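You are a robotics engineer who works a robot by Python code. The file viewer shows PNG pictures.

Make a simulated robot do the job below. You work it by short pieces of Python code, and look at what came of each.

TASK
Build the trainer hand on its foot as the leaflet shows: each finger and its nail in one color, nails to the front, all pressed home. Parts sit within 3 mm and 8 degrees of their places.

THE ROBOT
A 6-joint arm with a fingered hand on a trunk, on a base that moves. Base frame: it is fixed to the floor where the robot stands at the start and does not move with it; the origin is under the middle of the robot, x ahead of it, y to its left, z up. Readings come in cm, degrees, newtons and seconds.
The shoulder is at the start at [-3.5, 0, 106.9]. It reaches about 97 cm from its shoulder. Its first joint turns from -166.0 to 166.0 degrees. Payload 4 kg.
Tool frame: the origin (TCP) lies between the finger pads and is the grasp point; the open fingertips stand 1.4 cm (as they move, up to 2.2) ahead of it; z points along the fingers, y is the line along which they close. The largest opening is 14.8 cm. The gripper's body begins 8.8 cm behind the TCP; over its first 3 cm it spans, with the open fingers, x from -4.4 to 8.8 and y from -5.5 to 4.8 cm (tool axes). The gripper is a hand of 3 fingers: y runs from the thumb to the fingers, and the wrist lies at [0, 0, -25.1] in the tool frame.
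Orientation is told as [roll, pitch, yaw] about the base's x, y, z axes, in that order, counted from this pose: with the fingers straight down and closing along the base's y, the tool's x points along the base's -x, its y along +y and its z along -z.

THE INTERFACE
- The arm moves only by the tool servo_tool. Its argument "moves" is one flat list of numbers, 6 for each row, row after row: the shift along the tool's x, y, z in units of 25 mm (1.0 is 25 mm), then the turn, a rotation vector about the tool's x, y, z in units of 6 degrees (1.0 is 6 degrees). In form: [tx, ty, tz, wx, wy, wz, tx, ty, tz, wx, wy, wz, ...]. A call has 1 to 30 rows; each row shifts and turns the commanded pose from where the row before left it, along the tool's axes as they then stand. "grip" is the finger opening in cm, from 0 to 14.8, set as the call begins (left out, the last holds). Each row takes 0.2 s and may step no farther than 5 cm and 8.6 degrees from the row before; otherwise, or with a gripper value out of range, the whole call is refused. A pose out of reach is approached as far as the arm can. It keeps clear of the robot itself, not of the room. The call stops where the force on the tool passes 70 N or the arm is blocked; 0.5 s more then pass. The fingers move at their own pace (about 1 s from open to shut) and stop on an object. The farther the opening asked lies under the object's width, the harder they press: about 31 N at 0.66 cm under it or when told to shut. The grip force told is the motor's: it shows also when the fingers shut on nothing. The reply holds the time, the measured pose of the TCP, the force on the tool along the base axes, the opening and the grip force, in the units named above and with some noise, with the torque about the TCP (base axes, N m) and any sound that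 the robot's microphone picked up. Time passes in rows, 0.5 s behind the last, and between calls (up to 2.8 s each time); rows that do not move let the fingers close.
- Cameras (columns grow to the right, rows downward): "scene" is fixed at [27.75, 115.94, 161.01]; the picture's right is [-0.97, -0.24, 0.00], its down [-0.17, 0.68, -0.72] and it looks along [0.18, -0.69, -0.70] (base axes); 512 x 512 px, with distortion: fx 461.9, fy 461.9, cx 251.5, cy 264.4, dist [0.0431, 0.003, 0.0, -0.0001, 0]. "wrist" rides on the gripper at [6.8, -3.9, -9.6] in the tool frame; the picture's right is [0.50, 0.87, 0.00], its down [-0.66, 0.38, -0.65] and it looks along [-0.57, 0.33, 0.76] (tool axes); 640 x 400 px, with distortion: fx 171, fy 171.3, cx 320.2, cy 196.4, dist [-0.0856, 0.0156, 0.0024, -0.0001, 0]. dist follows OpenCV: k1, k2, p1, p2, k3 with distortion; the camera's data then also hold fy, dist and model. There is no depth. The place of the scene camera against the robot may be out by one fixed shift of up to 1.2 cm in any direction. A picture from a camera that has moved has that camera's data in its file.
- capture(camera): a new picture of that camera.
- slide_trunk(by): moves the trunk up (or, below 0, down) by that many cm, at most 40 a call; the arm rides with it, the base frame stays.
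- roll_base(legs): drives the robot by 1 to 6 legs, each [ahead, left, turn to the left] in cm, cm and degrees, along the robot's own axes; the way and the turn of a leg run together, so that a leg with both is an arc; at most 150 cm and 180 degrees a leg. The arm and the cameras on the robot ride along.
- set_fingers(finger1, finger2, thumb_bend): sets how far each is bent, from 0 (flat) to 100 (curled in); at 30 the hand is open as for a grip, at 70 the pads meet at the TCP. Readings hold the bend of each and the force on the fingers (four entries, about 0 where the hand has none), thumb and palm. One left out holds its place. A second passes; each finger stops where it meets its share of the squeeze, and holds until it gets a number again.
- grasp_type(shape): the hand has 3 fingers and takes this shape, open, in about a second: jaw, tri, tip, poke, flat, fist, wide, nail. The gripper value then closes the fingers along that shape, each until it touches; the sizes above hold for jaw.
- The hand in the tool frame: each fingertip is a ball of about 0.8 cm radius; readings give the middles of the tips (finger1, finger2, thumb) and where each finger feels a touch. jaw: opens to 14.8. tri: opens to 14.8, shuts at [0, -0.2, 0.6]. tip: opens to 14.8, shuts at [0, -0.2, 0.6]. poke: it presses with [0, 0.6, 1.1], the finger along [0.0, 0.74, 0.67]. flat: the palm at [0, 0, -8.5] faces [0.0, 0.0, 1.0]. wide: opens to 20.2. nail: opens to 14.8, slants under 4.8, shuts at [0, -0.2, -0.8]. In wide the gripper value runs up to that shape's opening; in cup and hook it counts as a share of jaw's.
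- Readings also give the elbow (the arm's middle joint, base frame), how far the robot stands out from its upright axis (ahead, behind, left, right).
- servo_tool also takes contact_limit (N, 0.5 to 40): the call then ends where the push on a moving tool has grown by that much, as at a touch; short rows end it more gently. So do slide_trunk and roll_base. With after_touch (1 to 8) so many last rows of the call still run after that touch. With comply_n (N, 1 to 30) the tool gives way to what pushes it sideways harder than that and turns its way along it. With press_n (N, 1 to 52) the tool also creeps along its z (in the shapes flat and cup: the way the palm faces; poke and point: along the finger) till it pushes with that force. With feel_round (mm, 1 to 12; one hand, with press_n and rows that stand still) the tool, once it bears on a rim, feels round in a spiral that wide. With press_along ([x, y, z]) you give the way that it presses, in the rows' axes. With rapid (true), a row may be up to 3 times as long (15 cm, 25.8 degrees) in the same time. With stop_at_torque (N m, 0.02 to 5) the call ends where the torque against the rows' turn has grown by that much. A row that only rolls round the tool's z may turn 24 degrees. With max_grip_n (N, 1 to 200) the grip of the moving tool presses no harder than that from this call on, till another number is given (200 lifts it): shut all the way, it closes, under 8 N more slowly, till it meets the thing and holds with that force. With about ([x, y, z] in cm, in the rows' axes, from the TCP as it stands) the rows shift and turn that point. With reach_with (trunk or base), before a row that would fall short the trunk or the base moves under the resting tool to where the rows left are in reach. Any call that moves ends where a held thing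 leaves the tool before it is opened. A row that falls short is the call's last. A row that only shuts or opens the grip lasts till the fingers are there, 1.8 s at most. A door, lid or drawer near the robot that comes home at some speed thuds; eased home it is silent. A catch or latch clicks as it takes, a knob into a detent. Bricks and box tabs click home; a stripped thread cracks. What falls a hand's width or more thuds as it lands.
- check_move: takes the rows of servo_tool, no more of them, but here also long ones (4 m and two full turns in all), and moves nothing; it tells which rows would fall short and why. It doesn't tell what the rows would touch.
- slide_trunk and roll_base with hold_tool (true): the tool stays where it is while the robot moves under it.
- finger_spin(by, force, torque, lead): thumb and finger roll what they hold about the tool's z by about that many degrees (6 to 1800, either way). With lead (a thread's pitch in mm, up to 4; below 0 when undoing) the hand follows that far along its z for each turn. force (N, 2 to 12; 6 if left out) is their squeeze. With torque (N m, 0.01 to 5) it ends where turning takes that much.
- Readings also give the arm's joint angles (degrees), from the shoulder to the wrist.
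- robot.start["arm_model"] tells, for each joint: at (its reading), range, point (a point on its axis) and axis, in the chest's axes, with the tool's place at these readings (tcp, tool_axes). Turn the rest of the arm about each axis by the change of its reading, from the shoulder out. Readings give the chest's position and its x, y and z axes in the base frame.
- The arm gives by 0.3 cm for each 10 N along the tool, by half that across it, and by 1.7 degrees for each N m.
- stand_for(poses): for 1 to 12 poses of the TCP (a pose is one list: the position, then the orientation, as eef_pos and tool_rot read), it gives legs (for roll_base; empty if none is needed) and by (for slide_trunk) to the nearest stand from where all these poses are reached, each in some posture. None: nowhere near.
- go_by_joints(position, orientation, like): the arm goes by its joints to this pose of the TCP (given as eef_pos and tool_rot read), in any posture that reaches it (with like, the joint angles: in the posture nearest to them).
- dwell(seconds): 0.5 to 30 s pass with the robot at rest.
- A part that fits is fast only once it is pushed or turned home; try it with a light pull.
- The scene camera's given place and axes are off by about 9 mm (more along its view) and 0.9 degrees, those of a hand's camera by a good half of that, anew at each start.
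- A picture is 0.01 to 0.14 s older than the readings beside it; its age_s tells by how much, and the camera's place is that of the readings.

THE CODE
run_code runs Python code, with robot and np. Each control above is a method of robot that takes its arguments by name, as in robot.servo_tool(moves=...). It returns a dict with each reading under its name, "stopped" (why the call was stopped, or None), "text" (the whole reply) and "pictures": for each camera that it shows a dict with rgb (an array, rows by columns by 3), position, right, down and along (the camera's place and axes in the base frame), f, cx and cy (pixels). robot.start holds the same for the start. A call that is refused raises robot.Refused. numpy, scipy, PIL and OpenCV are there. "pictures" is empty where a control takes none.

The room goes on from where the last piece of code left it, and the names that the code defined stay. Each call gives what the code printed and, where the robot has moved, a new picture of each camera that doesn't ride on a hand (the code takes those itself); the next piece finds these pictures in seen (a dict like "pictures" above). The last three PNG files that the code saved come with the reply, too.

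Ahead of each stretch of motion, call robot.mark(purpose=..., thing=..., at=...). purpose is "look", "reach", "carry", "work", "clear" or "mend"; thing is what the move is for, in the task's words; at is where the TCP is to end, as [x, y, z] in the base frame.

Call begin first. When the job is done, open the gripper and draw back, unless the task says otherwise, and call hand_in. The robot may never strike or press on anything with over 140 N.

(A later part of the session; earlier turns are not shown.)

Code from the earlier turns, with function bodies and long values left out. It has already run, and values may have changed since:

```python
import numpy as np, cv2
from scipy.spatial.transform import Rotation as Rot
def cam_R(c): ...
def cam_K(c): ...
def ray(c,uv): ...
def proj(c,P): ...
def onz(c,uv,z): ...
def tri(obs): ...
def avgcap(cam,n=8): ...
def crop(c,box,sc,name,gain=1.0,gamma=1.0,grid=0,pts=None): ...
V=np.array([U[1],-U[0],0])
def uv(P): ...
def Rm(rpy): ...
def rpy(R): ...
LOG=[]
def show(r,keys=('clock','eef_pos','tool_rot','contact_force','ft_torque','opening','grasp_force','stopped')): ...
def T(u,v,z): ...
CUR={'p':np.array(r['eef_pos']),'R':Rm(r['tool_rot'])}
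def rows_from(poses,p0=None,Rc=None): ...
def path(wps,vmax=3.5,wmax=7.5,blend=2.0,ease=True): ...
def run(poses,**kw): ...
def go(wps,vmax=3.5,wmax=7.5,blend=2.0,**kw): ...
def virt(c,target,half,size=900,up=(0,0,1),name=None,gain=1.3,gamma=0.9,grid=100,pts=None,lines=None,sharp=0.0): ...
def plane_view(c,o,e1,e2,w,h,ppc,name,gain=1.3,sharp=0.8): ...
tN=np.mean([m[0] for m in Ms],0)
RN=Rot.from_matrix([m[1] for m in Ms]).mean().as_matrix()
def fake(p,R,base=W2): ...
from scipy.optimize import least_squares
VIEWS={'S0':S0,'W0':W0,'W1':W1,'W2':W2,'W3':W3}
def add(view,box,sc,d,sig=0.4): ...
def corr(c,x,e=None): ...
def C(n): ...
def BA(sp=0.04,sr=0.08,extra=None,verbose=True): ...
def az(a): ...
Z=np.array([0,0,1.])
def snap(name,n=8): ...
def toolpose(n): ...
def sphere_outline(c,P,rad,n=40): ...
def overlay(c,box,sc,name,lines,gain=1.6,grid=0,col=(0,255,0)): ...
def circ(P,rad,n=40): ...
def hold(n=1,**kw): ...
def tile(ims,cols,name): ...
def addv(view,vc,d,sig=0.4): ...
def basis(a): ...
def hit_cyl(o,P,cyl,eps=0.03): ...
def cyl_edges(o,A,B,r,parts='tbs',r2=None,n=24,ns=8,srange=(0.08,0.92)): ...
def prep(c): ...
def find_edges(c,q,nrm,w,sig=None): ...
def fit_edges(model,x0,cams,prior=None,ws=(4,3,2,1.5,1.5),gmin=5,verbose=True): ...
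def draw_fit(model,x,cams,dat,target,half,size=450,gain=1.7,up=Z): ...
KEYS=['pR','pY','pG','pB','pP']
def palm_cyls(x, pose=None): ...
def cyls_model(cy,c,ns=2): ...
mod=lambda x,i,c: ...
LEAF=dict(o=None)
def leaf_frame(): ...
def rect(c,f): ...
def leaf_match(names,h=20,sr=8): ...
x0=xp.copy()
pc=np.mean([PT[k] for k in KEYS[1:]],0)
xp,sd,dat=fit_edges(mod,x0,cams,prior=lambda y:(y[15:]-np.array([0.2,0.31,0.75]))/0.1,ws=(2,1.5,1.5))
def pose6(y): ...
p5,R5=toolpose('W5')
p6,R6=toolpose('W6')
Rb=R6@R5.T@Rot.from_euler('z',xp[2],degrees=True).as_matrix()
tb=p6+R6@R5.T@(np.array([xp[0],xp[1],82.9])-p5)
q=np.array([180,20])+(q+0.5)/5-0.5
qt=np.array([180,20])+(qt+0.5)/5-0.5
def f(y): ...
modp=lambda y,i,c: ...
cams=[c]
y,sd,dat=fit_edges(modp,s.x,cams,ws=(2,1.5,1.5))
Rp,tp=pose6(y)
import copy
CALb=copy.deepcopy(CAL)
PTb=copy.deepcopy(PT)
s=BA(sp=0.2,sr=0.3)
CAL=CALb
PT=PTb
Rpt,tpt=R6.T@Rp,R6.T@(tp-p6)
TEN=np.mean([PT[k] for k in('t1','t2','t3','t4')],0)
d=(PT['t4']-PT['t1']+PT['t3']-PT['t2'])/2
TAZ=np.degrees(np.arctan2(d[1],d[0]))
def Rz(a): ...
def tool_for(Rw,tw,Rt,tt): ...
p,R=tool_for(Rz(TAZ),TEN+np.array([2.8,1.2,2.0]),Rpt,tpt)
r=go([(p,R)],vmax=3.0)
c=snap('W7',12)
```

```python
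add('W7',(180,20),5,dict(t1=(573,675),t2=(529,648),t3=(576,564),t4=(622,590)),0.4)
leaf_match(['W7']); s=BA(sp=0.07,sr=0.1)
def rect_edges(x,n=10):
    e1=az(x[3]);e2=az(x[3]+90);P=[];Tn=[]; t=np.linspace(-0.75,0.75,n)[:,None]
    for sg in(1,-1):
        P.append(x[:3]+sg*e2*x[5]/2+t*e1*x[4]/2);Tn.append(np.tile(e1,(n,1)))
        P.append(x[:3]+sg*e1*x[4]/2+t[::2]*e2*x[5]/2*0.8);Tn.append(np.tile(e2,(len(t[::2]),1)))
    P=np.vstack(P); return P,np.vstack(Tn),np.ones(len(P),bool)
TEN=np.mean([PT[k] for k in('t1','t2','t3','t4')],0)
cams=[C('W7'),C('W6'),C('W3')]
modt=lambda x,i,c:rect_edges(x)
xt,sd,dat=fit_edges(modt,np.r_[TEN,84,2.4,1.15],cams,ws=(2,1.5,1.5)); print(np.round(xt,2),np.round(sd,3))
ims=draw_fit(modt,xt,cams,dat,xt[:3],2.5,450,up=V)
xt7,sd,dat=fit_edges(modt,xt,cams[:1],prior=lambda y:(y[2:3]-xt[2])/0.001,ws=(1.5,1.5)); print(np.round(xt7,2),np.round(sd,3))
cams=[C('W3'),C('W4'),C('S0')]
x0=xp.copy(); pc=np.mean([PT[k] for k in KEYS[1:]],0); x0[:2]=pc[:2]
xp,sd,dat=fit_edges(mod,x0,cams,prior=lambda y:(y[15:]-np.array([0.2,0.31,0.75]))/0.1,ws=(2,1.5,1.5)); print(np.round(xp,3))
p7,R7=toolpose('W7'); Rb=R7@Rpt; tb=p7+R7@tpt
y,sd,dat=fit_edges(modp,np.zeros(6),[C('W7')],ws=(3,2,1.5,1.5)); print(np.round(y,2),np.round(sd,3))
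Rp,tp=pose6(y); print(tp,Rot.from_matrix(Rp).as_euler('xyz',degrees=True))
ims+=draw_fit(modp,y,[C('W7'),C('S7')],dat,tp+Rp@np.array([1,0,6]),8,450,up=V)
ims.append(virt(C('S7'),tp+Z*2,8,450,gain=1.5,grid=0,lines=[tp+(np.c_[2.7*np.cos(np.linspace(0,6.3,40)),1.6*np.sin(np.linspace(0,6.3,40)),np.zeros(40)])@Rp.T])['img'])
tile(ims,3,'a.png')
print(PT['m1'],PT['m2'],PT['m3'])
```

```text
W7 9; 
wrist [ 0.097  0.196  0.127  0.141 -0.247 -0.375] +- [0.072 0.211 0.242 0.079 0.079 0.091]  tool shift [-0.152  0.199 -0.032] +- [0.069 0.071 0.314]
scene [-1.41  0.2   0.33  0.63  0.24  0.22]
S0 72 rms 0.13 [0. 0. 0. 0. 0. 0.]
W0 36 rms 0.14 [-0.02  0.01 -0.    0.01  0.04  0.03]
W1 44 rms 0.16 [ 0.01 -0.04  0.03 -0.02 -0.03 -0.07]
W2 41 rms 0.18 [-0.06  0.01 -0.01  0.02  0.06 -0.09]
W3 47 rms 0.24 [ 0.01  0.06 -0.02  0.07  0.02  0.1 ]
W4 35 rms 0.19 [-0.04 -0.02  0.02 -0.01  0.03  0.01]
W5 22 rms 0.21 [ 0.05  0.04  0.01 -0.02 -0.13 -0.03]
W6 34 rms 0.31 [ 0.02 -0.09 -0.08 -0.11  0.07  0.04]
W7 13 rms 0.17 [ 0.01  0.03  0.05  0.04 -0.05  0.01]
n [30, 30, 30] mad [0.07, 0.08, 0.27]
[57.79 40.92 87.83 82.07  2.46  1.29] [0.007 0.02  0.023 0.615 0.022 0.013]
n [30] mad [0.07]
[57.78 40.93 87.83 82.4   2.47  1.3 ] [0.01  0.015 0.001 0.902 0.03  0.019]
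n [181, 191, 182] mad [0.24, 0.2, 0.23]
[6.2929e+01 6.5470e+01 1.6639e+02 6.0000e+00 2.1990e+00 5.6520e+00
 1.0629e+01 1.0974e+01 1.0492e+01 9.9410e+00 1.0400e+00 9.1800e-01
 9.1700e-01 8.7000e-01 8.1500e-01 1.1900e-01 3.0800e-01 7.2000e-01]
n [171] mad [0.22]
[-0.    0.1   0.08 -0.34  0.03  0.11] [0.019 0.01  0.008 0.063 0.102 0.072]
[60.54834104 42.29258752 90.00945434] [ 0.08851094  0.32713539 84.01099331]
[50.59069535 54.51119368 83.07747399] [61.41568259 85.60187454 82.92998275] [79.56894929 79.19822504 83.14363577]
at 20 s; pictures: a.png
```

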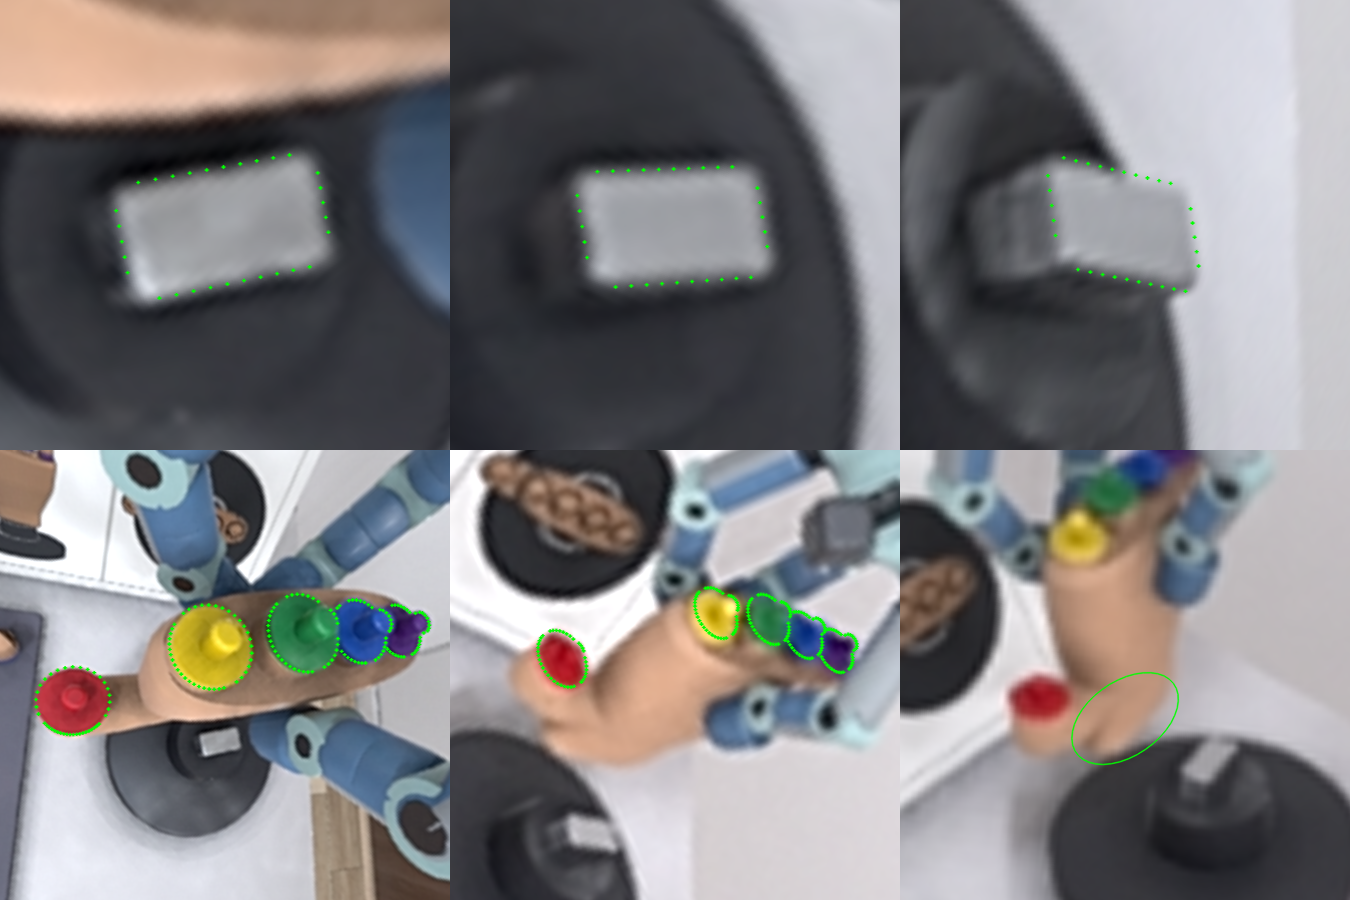

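```python
def delta(Rn,tn,Ro,to):
    """commanded pose that brings a held thing from (Ro,to) to (Rn,tn)"""
    D=Rn@Ro.T; return tn+D@(CUR['p']-to),D@CUR['R']
TAZ=82.2; TEN=xt7[:3].copy()
p1,R1=delta(Rz(TAZ),np.array([TEN[0],TEN[1],88.9]),Rp,tp)
zoff=p1[2]-88.9
print(p1,rpy(R1),zoff)
robot.mark(purpose='carry',thing='palm',at=list(p1-Z*2.6))
ps=path([(p1,R1)],vmax=1.2)
ps+=[(p1-Z*0.3*(i+1),R1) for i in range(10)]
r=run(ps,contact_limit=6); print(r['text']); print('origin z',r['eef_pos'][2]-zoff, np.array(r['eef_pos'])-p1)
c=snap('W8',8); VIEWS['S8']=avgcap('scene',8)
virt(C('S8'),TEN+Z*2,8,800,gain=1.5,grid=0,name='a.png')
crop(c,(180,20,460,270),4,'b.png',gain=1.7)
```

```text
[58.58759624 40.91999885 95.90521818] [ -6.69717486   2.4700646  -98.44805534] 7.005218180661032
clock: 24.2
eef_pos: [58.72, 40.91, 93.22]
tool_rot: [-6.6, 2.1, -98.1]
contact_force: [1.0, -0.7, -0.5]
ft_torque: [-0.04, -0.06, -0.01]
opening: 3.48
grasp_force: 31.1
shape: jaw
bend: [70.0, 70.0, 59.0]
finger forces: [20.3, 20.9, 0.1, 0.0, 39.7, 0.1]
fingertips: [[0.68, 0.99, 0.13], [-0.73, 1.14, 0.01], [-0.04, -2.72, 0.56]]
touch: [[0.74, 0.58, 0.24], [-0.77, 0.6, 0.2], [-0.04, -2.47, 0.49]]
joint angles: [19.2, 33.1, 0.0, 77.2, 1.9, 67.2, -30.7]
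elbow: [36.71, 59.89, 131.94]
joints allow a turn about the tool's z of: [200.0, -140.0]
trunk travel left (down, up): [-22.1, 9.6]
robot x, y, heading: [17.5, 74.34, -18.8]
stands out: [58.8, 30.4, 33.5, 26.0]
chest position: [10.81, 76.68, 107.35]
chest axes: [[0.9335, -0.3155, -0.1707], [0.3202, 0.9474, 0.0], [0.1617, -0.0546, 0.9853]]
heard: snap
stopped in row 14: the force on the tool changed by as much as was asked; the commanded pose now lies on the row's line, as far along as the tool got
origin z 86.21478181933897 [ 0.13240376 -0.00999885 -2.68521818]
at 24 s; pictures: scene, a.png, b.png
```

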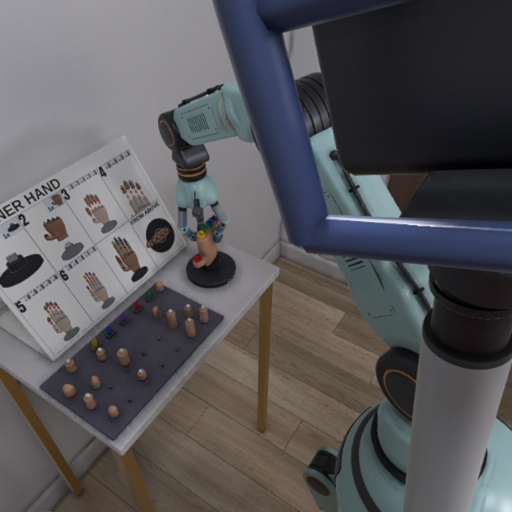

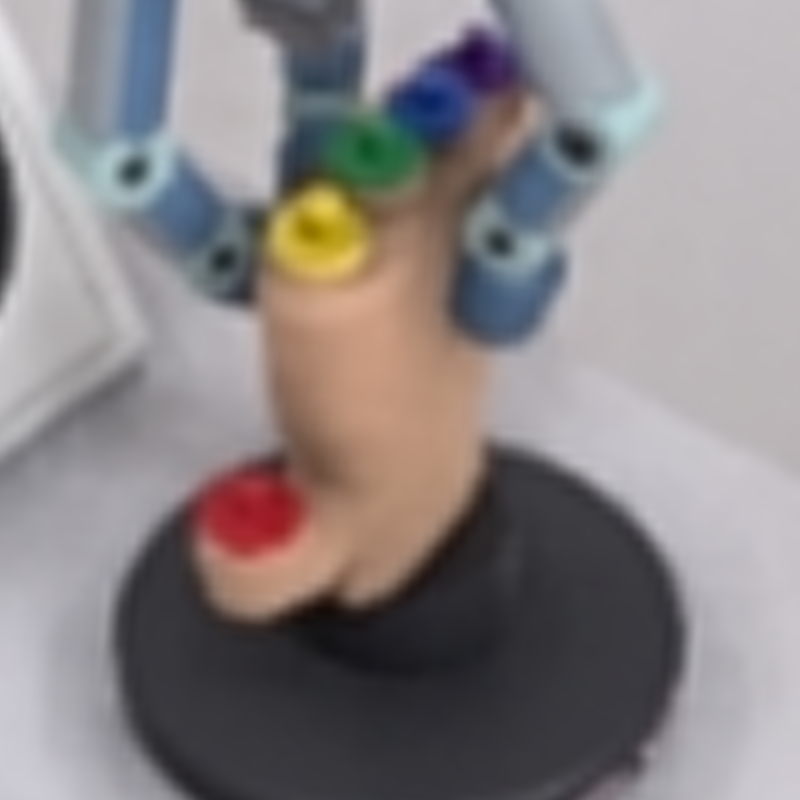

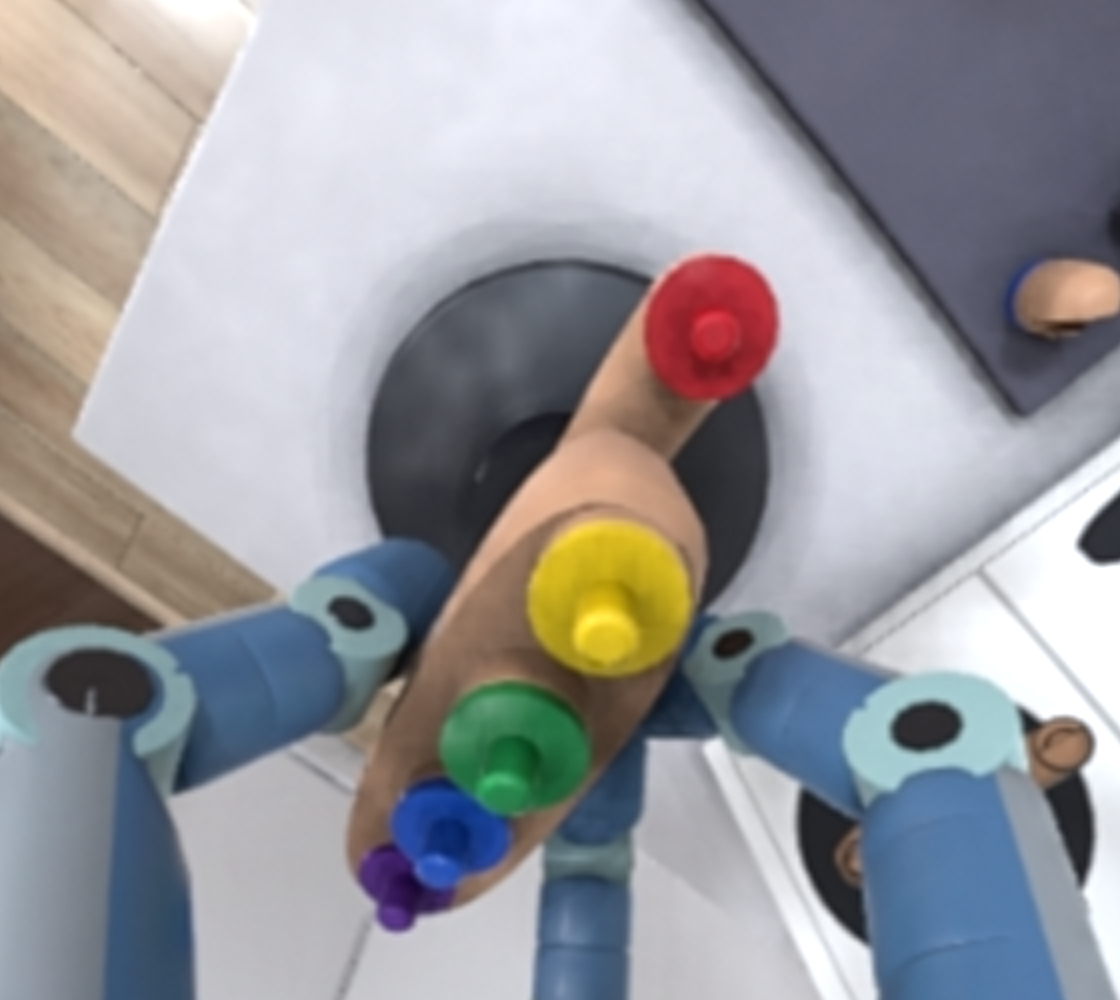

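```python
import re
CUR['p']=np.array([p1[0],p1[1],93.2]);CUR['R']=R1.copy()
def run(poses,**kw):
    p0,Rc=CUR['p'].copy(),CUR['R'].copy()
    r=robot.servo_tool(moves=rows_from(poses),**kw); LOG.append(r); m=re.search(r'stopped in row (\d+)',r['text'])
    if m and 'on the row' in r['text'] and 'after_touch' not in kw:
        i=int(m.group(1))-1; a=poses[i-1][0] if i>0 else p0; b=poses[i][0]; d=b-a
        t=(np.array(r['eef_pos'])-a)@d/(d@d) if d@d>1e-8 else 0
        CUR['p']=a+d*t; CUR['R']=poses[i][1].copy()
    elif r['stopped'] or 'press_n' in kw or 'comply_n' in kw:
        CUR['p']=np.array(r['eef_pos']);CUR['R']=Rm(r['tool_rot'])
    else: CUR['p'],CUR['R']=poses[-1][0].copy(),poses[-1][1].copy()
    return r
def line(d,n): return [(CUR['p']+np.array(d)*(i+1)/n,CUR['R'].copy()) for i in range(n)]
def brief(r): print('t',r['clock'],'pos',r['eef_pos'],'rot',r['tool_rot'],'F',r['contact_force'],'mF',r.get('mean force'),'M',r['ft_torque'],'open',r['opening'],'gf',r['grasp_force'],'heard',r.get('heard'),'stop',(r['stopped'] or '')[:60])
robot.mark(purpose='work',thing='palm',at=list(CUR['p']))
r=run(line(-Z*0.6,4),contact_limit=15); brief(r); print(CUR['p'])
r=run(line([0,0,93.2+0.15-CUR['p'][2]],2)+[(np.array([p1[0],p1[1],93.35]),R1)]*2); brief(r)
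```

```text
t 25.2 pos [58.73, 40.9, 93.17] rot [-6.6, 2.5, -98.1] F [1.7, -0.8, 11.6] mF None M [-0.03, -0.04, -0.04] open 3.53 gf 30.9 heard None stop 
[58.58759624 40.91999885 92.6       ]
t 26.1 pos [58.72, 40.9, 93.22] rot [-6.7, 2.5, -98.1] F [0.4, -0.1, -3.9] mF [0.48, 0.29, -4.03] M [-0.06, -0.09, 0.0] open 3.47 gf 30.7 heard None stop
at 26 s; pictures: scene
```

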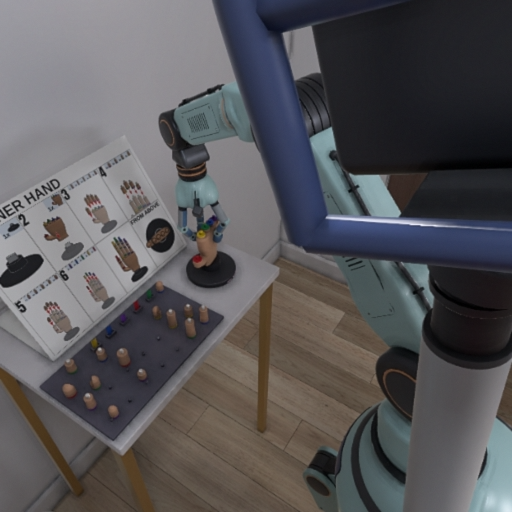

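```python
ZM=83.05
def seg_model(x,c,zb=ZM,parts='tbs'):
    # x: x,y,length,r bottom,r top
    A=np.array([x[0],x[1],zb]);B=A+Z*x[2]; o=c['position']
    P,Tn=cyl_edges(o,A,B,x[3],parts,r2=x[4],n=14,ns=10); vis=~hit_cyl(o,P,(B,B+Z*0.75,0.42))
    P2,T2=cyl_edges(o,B,B+Z*x[5],0.31,'t',n=8)
    return np.vstack([P,P2]),np.vstack([Tn,T2]),np.r_[vis,np.ones(len(P2),bool)]
SEG={}; ims=[]
use={'proR':['W2','W3','W4','W6','S0'],'proY':['W3','W4','W5','S0','S6'],'proG':['W2','W3','W4','W5','W6','S0'],'proB':['W2','W3','W4','W6','S0'],'proP':['W2','W3','S0','W6'],
 'midY':['W3','W4','W5','W6','S0'],'midG':['W2','W3','W4','W5','W6','S0'],'midB':['W2','W3','W4','W6','S0'],'midP':['W2','W3','W4','W5','S0']}
for k,vv in use.items():
    cams=[C(v) for v in vv]; P=PT[k]; rr={'R':1.04,'Y':.92,'G':.92,'B':.87,'P':.81}[k[-1]]*(1 if k[:3]=='pro' else .92)
    m=lambda x,i,c:seg_model(x,c)
    x,sd,dat=fit_edges(m,[P[0],P[1],P[2]-ZM-0.68,rr,rr*0.95,0.72],cams,ws=(2,1.5,1.5),verbose=False); SEG[k]=x
    print(k,np.round(x,2),np.round(sd,2),np.round(P,2),uv(P))
    if k in('proR','midY','proB'): ims+=draw_fit(m,x,cams[:4],dat,np.array([x[0],x[1],ZM+x[2]/2]),3,330,up=V)
tile(ims,4,'a.png')
```

```text
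proR [66.17 70.62  3.63  0.98  1.    0.89] [0.01 0.01 0.02 0.01 0.01 0.03] [66.13 70.63 87.37] [38.8 13.6 87.4]
proY [60.46 59.45  4.17  0.89  0.86  0.82] [0.01 0.01 0.03 0.01 0.01 0.03] [60.42 59.48 87.94] [26.4 11.9 87.9]
proG [55.71 61.14  4.7   0.9   0.9   0.84] [0.   0.   0.02 0.01 0.   0.03] [55.7  61.15 88.45] [26.5  6.9 88.4]
proB [54.24 56.89  4.21  0.86  0.86  0.89] [0.   0.01 0.03 0.01 0.01 0.03] [54.2  56.9  88.15] [22.   6.8 88.1]
proP [67.85 80.72  3.4   0.79  0.8   0.87] [0.01 0.01 0.04 0.01 0.01 0.05] [67.82 80.71 87.13] [48.9 12.  87.1]
midY [58.08 55.93  2.48  0.82  0.84  0.88] [0.   0.01 0.03 0.01 0.01 0.03] [58.04 55.93 86.31] [22.3 10.8 86.3]
midG [75.25 74.66  2.77  0.78  0.87  0.87] [0.01 0.01 0.02 0.01 0.01 0.03] [75.19 74.68 86.55] [45.6 20.9 86.6]
midB [70.81 70.79  2.72  0.76  0.82  0.86] [0.01 0.01 0.03 0.01 0.01 0.04] [70.79 70.82 86.45] [40.5 18.  86.5]
midP [61.32 73.09  1.99  0.73  0.79  1.  ] [0.01 0.01 0.03 0.01 0.01 0.04] [61.31 73.13 85.86] [39.6  8.3 85.9]
at 26 s; pictures: a.png
```

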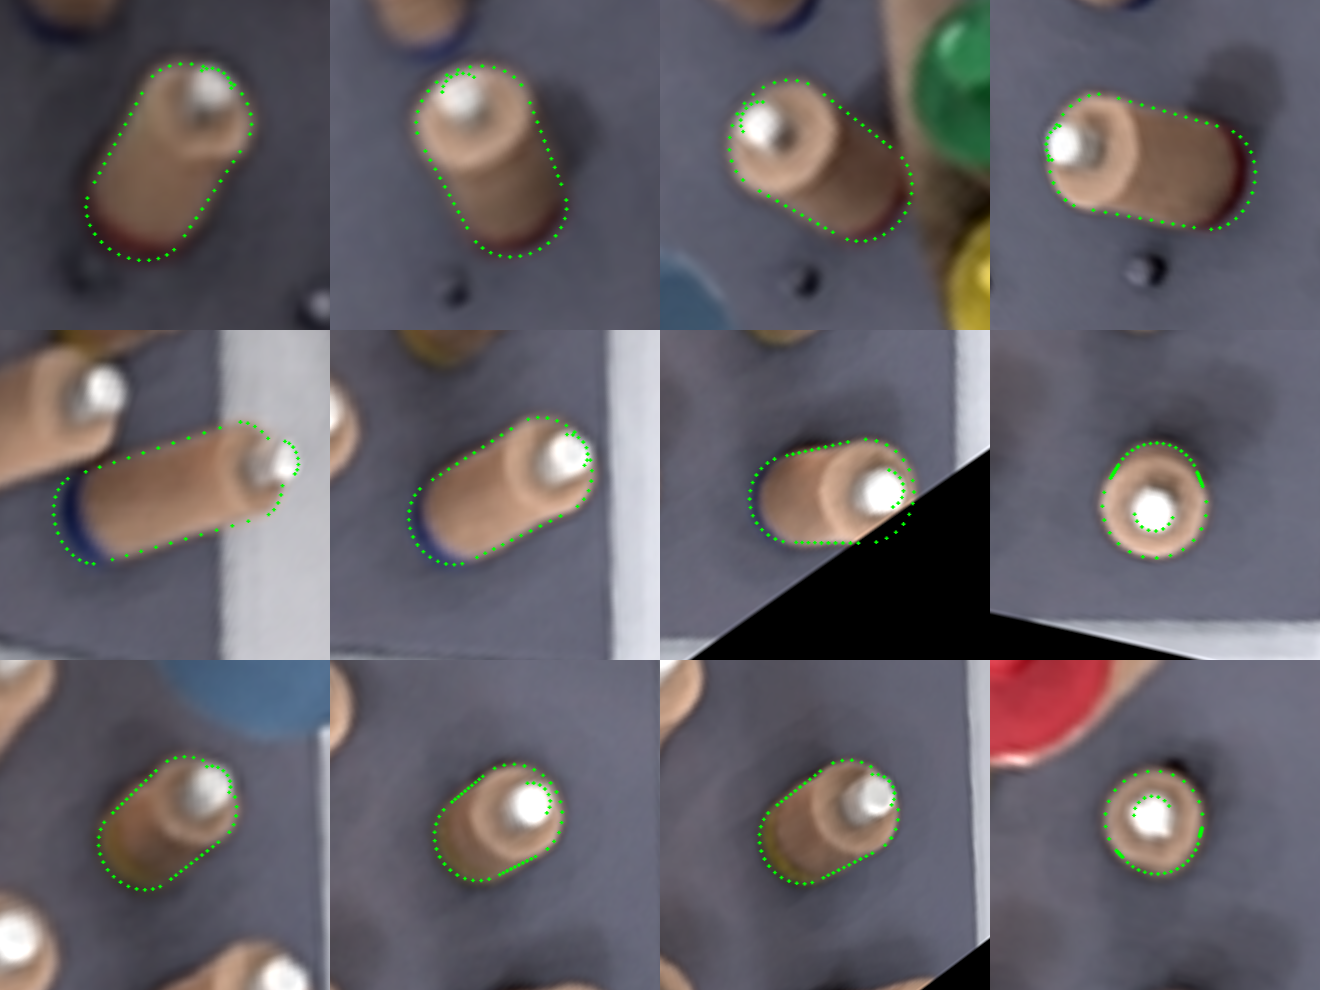

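```python
ct=corr(fake(np.zeros(3),np.eye(3)),CAL['w'])
def onplane(c,q,n,d0):
    d=ray(c,q); return c['position']+d*(d0-c['position']@n)/(d@n)
for nm,pip,dip in(('8.16',(170,189),(188,140)),('5.13',(168,189),(234,160)),('2.66',(207.5,190.5),(270.5,174.3))):
    print(nm,np.round(onplane(ct,pip,np.array([1.,0,0]),1.15),2),np.round(onplane(ct,dip,np.array([1.,0,0]),1.0),2))
er=np.array([np.cos(np.pi/6),np.sin(np.pi/6),0]); n=np.array([0.5,-np.cos(np.pi/6),0])
for nm,pip,dip in(('8.2',(472,192),(453.5,142)),('4.4',(461.5,192.5),(411,155.5)),('1.93',(424.5,197),(375,172.5)),('1.2',(411.5,200.5),(362.7,180.3))):
    a=onplane(ct,pip,n,1.15);b=onplane(ct,dip,n,1.0); print(nm,np.round([a@er,a[2]],2),np.round([b@er,b[2]],2))
print(np.round(onplane(ct,(192,345),np.array([1.,0,0]),1.3),2))
c=C('S8'); p8,R8=toolpose('W8')
virt(c,p8+Z*7,12,1000,gain=1.3,grid=0,name='a.png',pts=[p8,p8+R8@tN,p8-R8[:,2]*8.5,p8-R8[:,2]*13.6])
```

```text
8.16 [ 1.15 -6.28 -5.51] [ 1.   -7.44 -2.45]
5.13 [ 1.15 -6.33 -5.54] [ 1.   -5.26 -2.44]
2.66 [ 1.15 -5.29 -4.98] [ 1.   -3.4  -2.31]
8.2 [ 6.47 -5.68] [ 7.56 -2.68]
4.4 [ 6.21 -5.56] [ 5.77 -2.36]
1.93 [ 5.16 -5.19] [ 3.91 -2.47]
1.2 [ 4.71 -5.14] [ 3.22 -2.67]
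[ 1.3  -3.65 -9.28]
at 26 s; pictures: a.png
```

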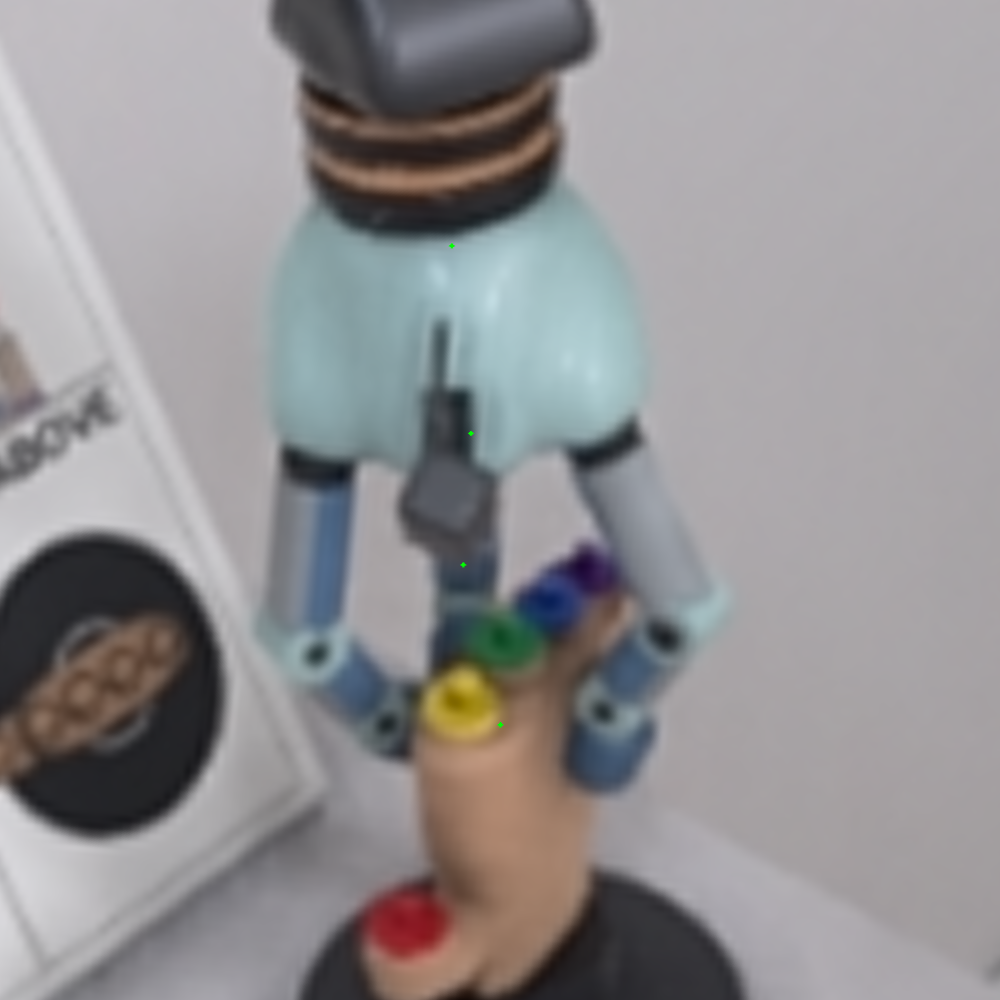

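```python
def seg_edges(o,A,a,d,occ=()):
    # A: point of the axis at the mat level, a: axis, d: ring height, length, r ring, r top, peg height
    A1=A+a*d[0];B=A+a*d[1]
    P,Tn=cyl_edges(o,A1,B,d[2],'tbs',r2=d[3],n=16,ns=10); vis=~hit_cyl(o,P,(B,B+a*d[4],0.42))
    P2,T2=cyl_edges(o,B,B+a*d[4],0.31,'t',n=10)
    P=np.vstack([P,P2]);vis=np.r_[vis,np.ones(len(P2),bool)]
    for cy in occ: vis&=~hit_cyl(o,P,cy)
    return P,np.vstack([Tn,T2]),vis
DIM={};POS={}; ims=[]
for k,vv in use.items():
    cams=[C(v) for v in vv]; x=SEG[k]
    m=lambda x,i,c:seg_edges(c['position'],np.array([x[0],x[1],ZM]),Z,x[2:])
    x,sd,dat=fit_edges(m,[x[0],x[1],0.45,x[2],x[4],x[4],0.85],cams,ws=(2,1.5,1.5),verbose=False); DIM[k]=x[2:];POS[k]=np.array([x[0],x[1],ZM])
    print(k,np.round(x,2),np.round(sd,2))
    if k in('proR','midY','proB'): ims+=draw_fit(m,x,cams[:4],dat,np.array([x[0],x[1],ZM+x[3]/2]),3,330,up=V)
tile(ims,4,'a.png')
FD=[np.array([np.cos(a),np.sin(a),0]) for a in np.radians([30,150,-90])]
def finger_chain(rt,e,tip=None):
    dip=np.interp(rt,[0.8,1.2,1.93,2.66,4.4,8.2],[2.8,3.1,3.6,3.9,5.4,7.5]); pip=np.interp(rt,[0.8,1.2,1.93,2.66,4.4,8.2],[4.5,4.7,5.1,5.3,6.2,6.4])
    return [e*rt+Z*0.55 if tip is None else np.array(tip),e*dip-Z*2.4,e*pip-Z*5.2,e*3.7-Z*9.8]
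def hand_spheres(rt):
    S=[]
    for e in FD:
        ch=finger_chain(rt,e)
        for (a,b),(r0,r1) in zip(zip(ch[:-1],ch[1:]),[(0.82,1.0),(1.0,1.1),(1.15,1.25)]):
            for t in np.linspace(0,1,7): S.append([*(a*(1-t)+b*t),r0*(1-t)+r1*t])
    for rr,n in((0,1),(1.8,6),(3.6,12)):
        for a in np.arange(n)*2*np.pi/n: S.append([rr*np.cos(a),rr*np.sin(a),-9.8,1.3]); S.append([rr*np.cos(a),rr*np.sin(a),-12.5,1.5])
    S.append([7.3,-4.2,-10.3,1.7]); S.append([5.5,-3.2,-11.5,1.2])
    return np.array(S)
WORLD={}
for k in POS: WORLD[k]=[(POS[k],DIM[k][1],DIM[k][3]),(POS[k],DIM[k][1]+0.85,0.32)]
for k,u,v in(('tipB',21.2,20.7),('tipY',26.3,16.0),('tipG',45.6,14.5),('tipR',49.4,17.3),('tipP',48,7.3)): WORLD[k]=[(T(u,v,ZM),2.8,0.9)]
for k,u in(('nailG',24),('nailR',28),('nailP',32),('nailB',36),('nailY',40)): WORLD[k]=[(T(u,21,ZM),3.2,0.6)]
def clear(p,R,rt,skip=(),held=None):
    S=hand_spheres(rt)
    if held is not None: S=np.vstack([S,held])
    P=p+S[:,:3]@R.T; out={}
    for k,cs in WORLD.items():
        if k in skip: continue
        for A,h,rr in cs:
            dr=np.hypot(P[:,0]-A[0],P[:,1]-A[1])-rr; dz=np.maximum(P[:,2]-(A[2]+h),A[2]-P[:,2])
            d=np.where((dr>0)&(dz>0),np.hypot(dr,dz),np.maximum(dr,dz))-S[:,3]; out[k]=min(out.get(k,99),d.min())
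    o,e1,e2=LEAF['f']; n=np.cross(e1,e2); n*=np.sign(n[2]); out['leaflet']=((P-o)@n-S[:,3]).min(); out['mat']=(P[:,2]-S[:,3]).min()-ZM-0.1
    return out
def check(poses,rt,skip=(),held=None,lim=0.8):
    m={}; pp=CUR['p']
    for p,R in poses:
        for q in(p,(p+pp)/2):
            for k,d in clear(q,R,rt,skip,held).items(): m[k]=min(m.get(k,99),d)
        pp=p
    o={k:round(float(d),2) for k,d in m.items() if d<lim}; print('clearance',o); return min(m.values())
p8,R8=toolpose('W8'); leaf_match(['W8'])
Rb=Rz(82.2); tb=np.array([TEN[0],TEN[1],86.2])
y,sd,dat=fit_edges(modp,np.zeros(6),[C('W8'),C('S8')],ws=(3,2,1.5,1.5)); print(np.round(y,2),np.round(sd,3))
```

```text
proR [66.17 70.61  0.24  3.66  1.04  0.99  0.86] [0.01 0.01 0.04 0.03 0.01 0.01 0.03]
proY [60.42 59.49  0.22  4.27  0.9   0.86  0.81] [0.01 0.01 0.04 0.04 0.01 0.01 0.03]
proG [55.71 61.14  0.82  4.73  0.94  0.89  0.81] [0.   0.   0.03 0.02 0.   0.01 0.03]
proB [54.23 56.89  0.83  4.27  0.89  0.85  0.83] [0.   0.01 0.03 0.03 0.01 0.01 0.03]
proP [67.84 80.72  0.86  3.44  0.82  0.78  0.83] [0.01 0.01 0.03 0.05 0.01 0.01 0.05]
midY [58.08 55.94  0.24  2.51  0.86  0.83  0.87] [0.   0.01 0.03 0.03 0.01 0.01 0.03]
midG [75.23 74.63  0.82  2.86  0.87  0.83  0.8 ] [0.01 0.01 0.02 0.03 0.01 0.01 0.03]
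midB [70.8  70.78  0.87  2.8   0.83  0.79  0.8 ] [0.01 0.01 0.03 0.03 0.01 0.01 0.03]
midP [61.31 73.08  0.9   2.08  0.8   0.76  0.92] [0.01 0.01 0.03 0.04 0.01 0.01 0.04]
W8 4; 
n [170, 171] mad [0.31, 0.45]
[-0.03 -0.18 -0.   -0.74 -0.14  0.3 ] [0.019 0.011 0.008 0.065 0.105 0.076]
at 26 s; pictures: a.png
```

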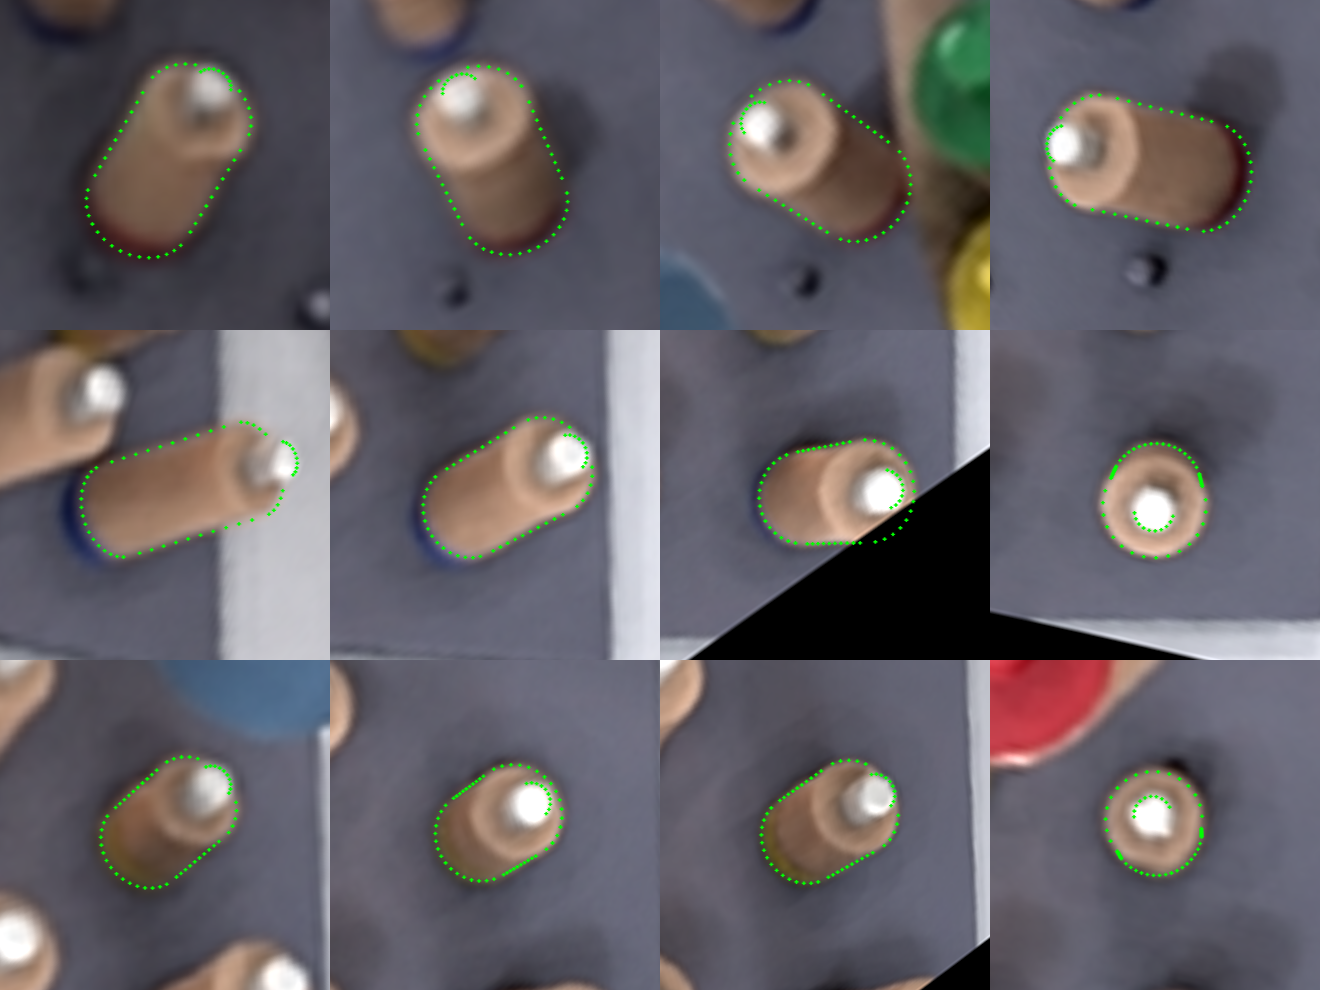

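```python
ZB=83.27
for k in DIM:
    DIM[k]=np.array([0.6,DIM[k][1]+ZM-ZB,DIM[k][2],DIM[k][3],0.83]); POS[k][2]=ZB
HC=np.array([57.74,40.89,86.2]); HAZ=82.4
SP=dict(R=6.0,Y=3.3,G=1.1,B=-1.1,P=-3.3)
TOP={k:HC+az(HAZ)*SP[k]+Z*xp[5+i] for i,k in enumerate('RYGBP')}   # seat for the next piece
TOPR={k:xp[10+i] for i,k in enumerate('RYGBP')}
def world_hand():
    for k in 'RYGBP':
        A=TOP[k].copy(); A[2]=HC[2]+(4 if k=='R' else 8); WORLD['fing'+k]=[(A,TOP[k][2]-A[2],TOPR[k])]+([(A,TOP[k][2]-A[2]+0.83,0.32)] if k not in DONE else [])
DONE=set(); world_hand()
WORLD['palm']=[(HC+az(HAZ)*s,9.8,rr) for s,rr in((-3.6,1.0),(-2.6,1.35),(-1.3,1.55),(0,1.6),(1.3,1.55),(2.6,1.35),(3.6,1.0))]
WORLD['foot']=[(np.array([HC[0],HC[1],83]),1.4,6.0)]
YA,YB=HAZ-150,HAZ-90
def grasp_pose(k,yaw,below=0.9,off=(0,-0.2)):
    R=Rm([0,0,yaw]); return POS[k]+Z*(DIM[k][1]-below+0.5)-R@np.array([off[0],off[1],0]),R
g,Rg=grasp_pose('proR',YA)
p0,Rc=CUR['p'].copy(),CUR['R'].copy()
ps=[(p0,Rc)]+path([(p0+Z*8.0,Rc),(np.array([61.5,52,100.5]),Rm([0,0,-82])),(g+Z*6,Rg),(g,Rg)],vmax=3.5,blend=2.0)
print(len(ps),g); check(ps,3.6,skip=('palm',)); check(ps[4:],3.6)
robot.mark(purpose='clear',thing='palm',at=list(p0+Z*8))
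ps1=[(p0,Rc)]+path([(p0+Z*7.0,Rc)],vmax=3.0)
for q,_ in ps: print(np.round(q,1),end=' ')
```

```text
16 [66.35454079 70.68820286 86.31490367]
clearance {}
clearance {'palm': 0.59}
[58.6 40.9 93.4] [58.6 40.9 95. ] [58.6 40.9 98.3] [ 58.8  41.6 100.9] [ 59.5  44.4 101.1] [ 60.3  47.6 100.8] [ 61.2  50.8 100.6] [62.  53.9 99.7] [62.8 56.8 98.4] [63.5 59.8 97.1] [64.3 62.7 95.8] [65.1 65.7 94.5] [65.8 68.6 93.2] [66.3 70.5 91.2] [66.4 70.7 88. ] [66.4 70.7 86.3]
at 26 s; pictures: none, as the robot has not moved
```

```python
robot.mark(purpose='clear',thing='palm',at=list(p0+Z*7.5))
r=run([(p0,Rc)]+path([(p0+Z*7.5,Rm([-3,1,-95]))],vmax=3.0),grip=6.5); brief(r)
c=snap('W9',6)
leaf_match(['W9']); Rb=Rz(HAZ); tb=HC.copy()
y,sd,dat=fit_edges(modp,np.zeros(6),[c],prior=lambda y:y[3:5]/0.01,ws=(3,2,1.5,1.5)); print(np.round(y,2),np.round(sd,3))
robot.mark(purpose='reach',thing='red base piece of the thumb',at=list(g))
ps=path([(np.array([61.5,52,100.0]),Rm([0,0,-82])),(g+Z*6,Rg),(g,Rg)],vmax=3.5,blend=2.0); check(ps,3.2)
r=run(ps,grip=4.5); brief(r); print(r['fingertips'],r['bend'])
c=snap('W10',8)
crop(C('W9'),(160,40,480,280),3,'a.png',gain=1.5)
crop(c,(160,40,480,280),4,'b.png',gain=1.7)
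m=lambda x,i,c:seg_edges(c['position'],np.array([x[0],x[1],ZB]),Z,np.r_[0,DIM['proR'][1:]])
x,sd,dat=fit_edges(m,POS['proR'][:2],[c],ws=(3,2,1.5)); print(x-POS['proR'][:2])
```

```text
t 28.4 pos [58.79, 41.01, 100.85] rot [-2.7, 1.1, -95.1] F [-0.8, -0.8, -0.7] mF None M [-0.02, -0.01, 0.02] open 6.6 gf 0.1 heard None stop 
W9 13; 
n [190] mad [0.2]
[ 0.14 -0.   -0.25 -0.   -0.    0.09] [0.006 0.008 0.021 0.01  0.01  0.082]
clearance {}
t 31.3 pos [66.27, 70.89, 86.3] rot [-0.2, 0.2, -67.5] F [-0.1, 0.8, -0.8] mF None M [-0.02, -0.04, -0.01] open 4.46 gf 0.0 heard None stop 
[[2.63, 1.51, 0.49], [-2.62, 1.56, 0.6], [0.02, -3.0, 0.61]] [58.0, 58.0, 58.0]
n [0] mad [None]
[0. 0.]
at 31 s; pictures: scene, a.png, b.png
```

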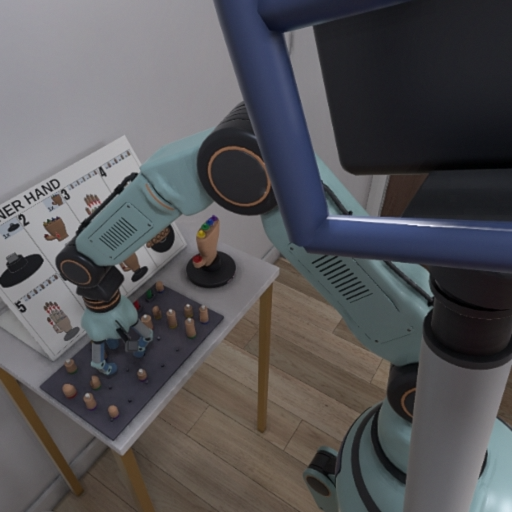

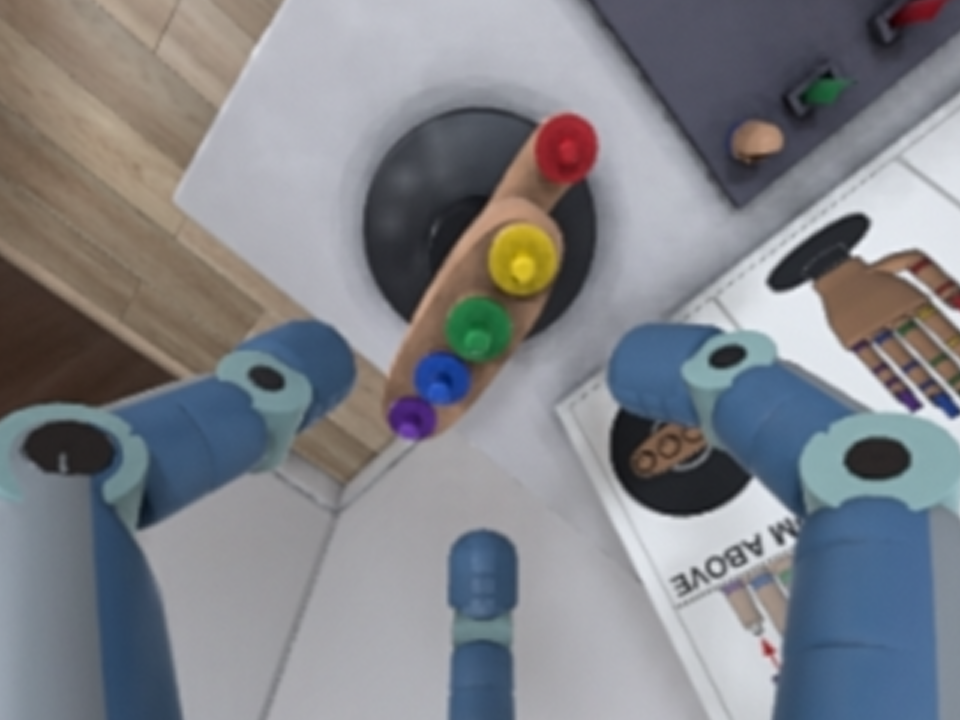

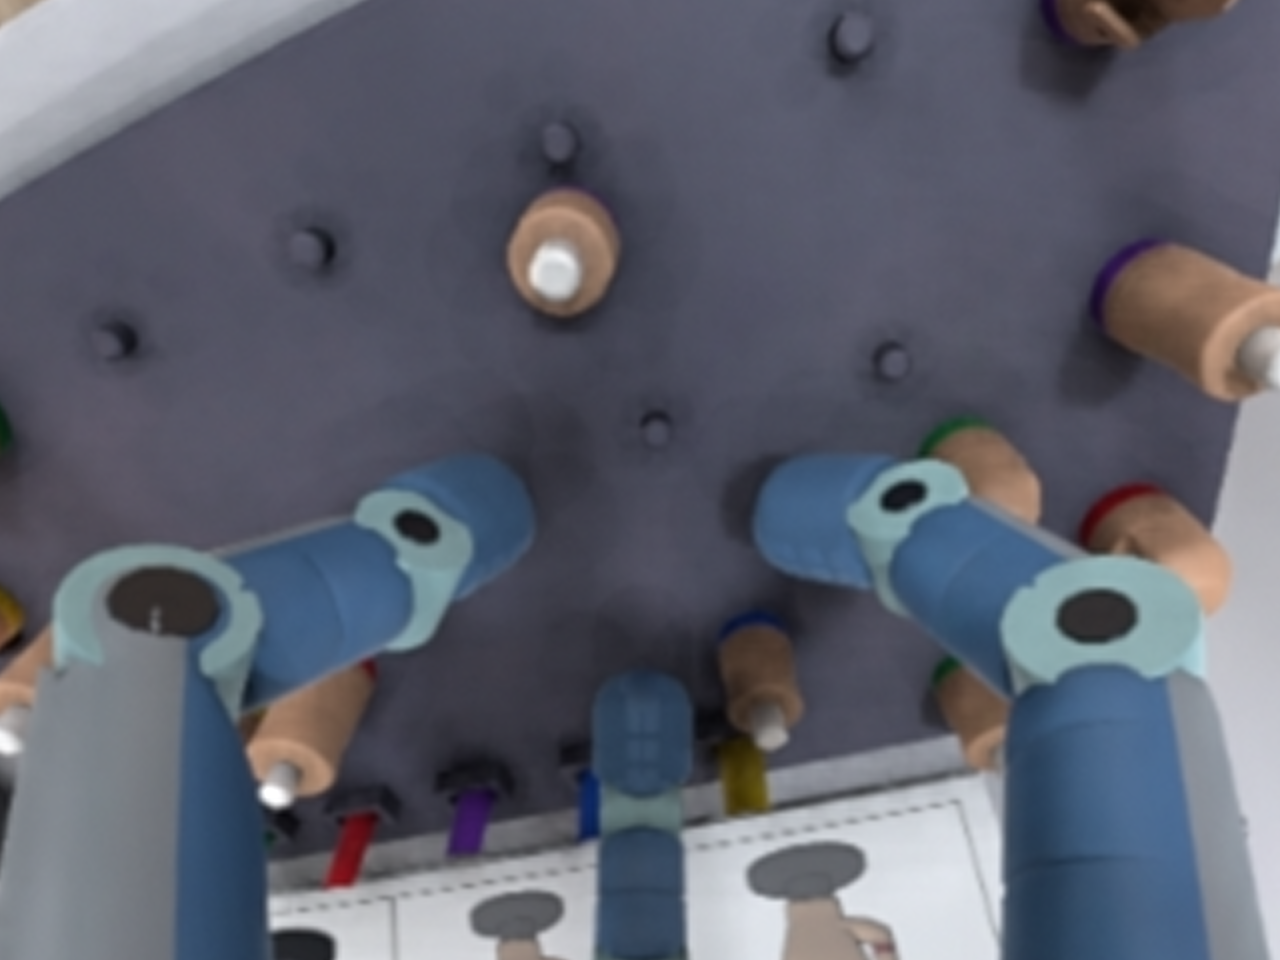

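```python
VIEWS['S10']=avgcap('scene',12)
crop(C('S10'),(30,270,240,450),6,'a.png',gain=1.4,grid=20)
c=C('W10')
ls=[]
for k in POS: ls+=[circ(POS[k],DIM[k][2]),circ(POS[k]+Z*DIM[k][1],DIM[k][3])]
overlay(c,(0,0,640,400),2,'b.png',ls,gain=1.5)
crop(C('S8'),(30,270,240,450),6,'c.png',gain=1.4,grid=20)
print(LOG[-1]['text'])
```

```text
clock: 31.3
eef_pos: [66.27, 70.89, 86.3]
tool_rot: [-0.2, 0.2, -67.5]
contact_force: [-0.1, 0.8, -0.8]
ft_torque: [-0.02, -0.04, -0.01]
opening: 4.46
grasp_force: 0.0
shape: jaw
bend: [58.0, 58.0, 58.0]
finger forces: [0.0, 0.1, 0.1, 0.0, 0.0, 0.0]
fingertips: [[2.63, 1.51, 0.49], [-2.62, 1.56, 0.6], [0.02, -3.0, 0.61]]
joint angles: [-13.6, 29.2, 0.0, 97.5, -3.2, 44.0, -25.4]
elbow: [39.49, 72.19, 133.71]
joints allow a turn about the tool's z of: [190.0, -140.0]
trunk travel left (down, up): [-22.1, 9.6]
robot x, y, heading: [17.5, 74.34, -18.8]
stands out: [54.8, 30.4, 33.5, 26.0]
chest position: [10.79, 76.68, 107.35]
chest axes: [[0.9335, -0.3155, -0.1704], [0.3202, 0.9474, 0.0], [0.1615, -0.0546, 0.9854]]
at 31 s; pictures: a.png, b.png, c.png
```

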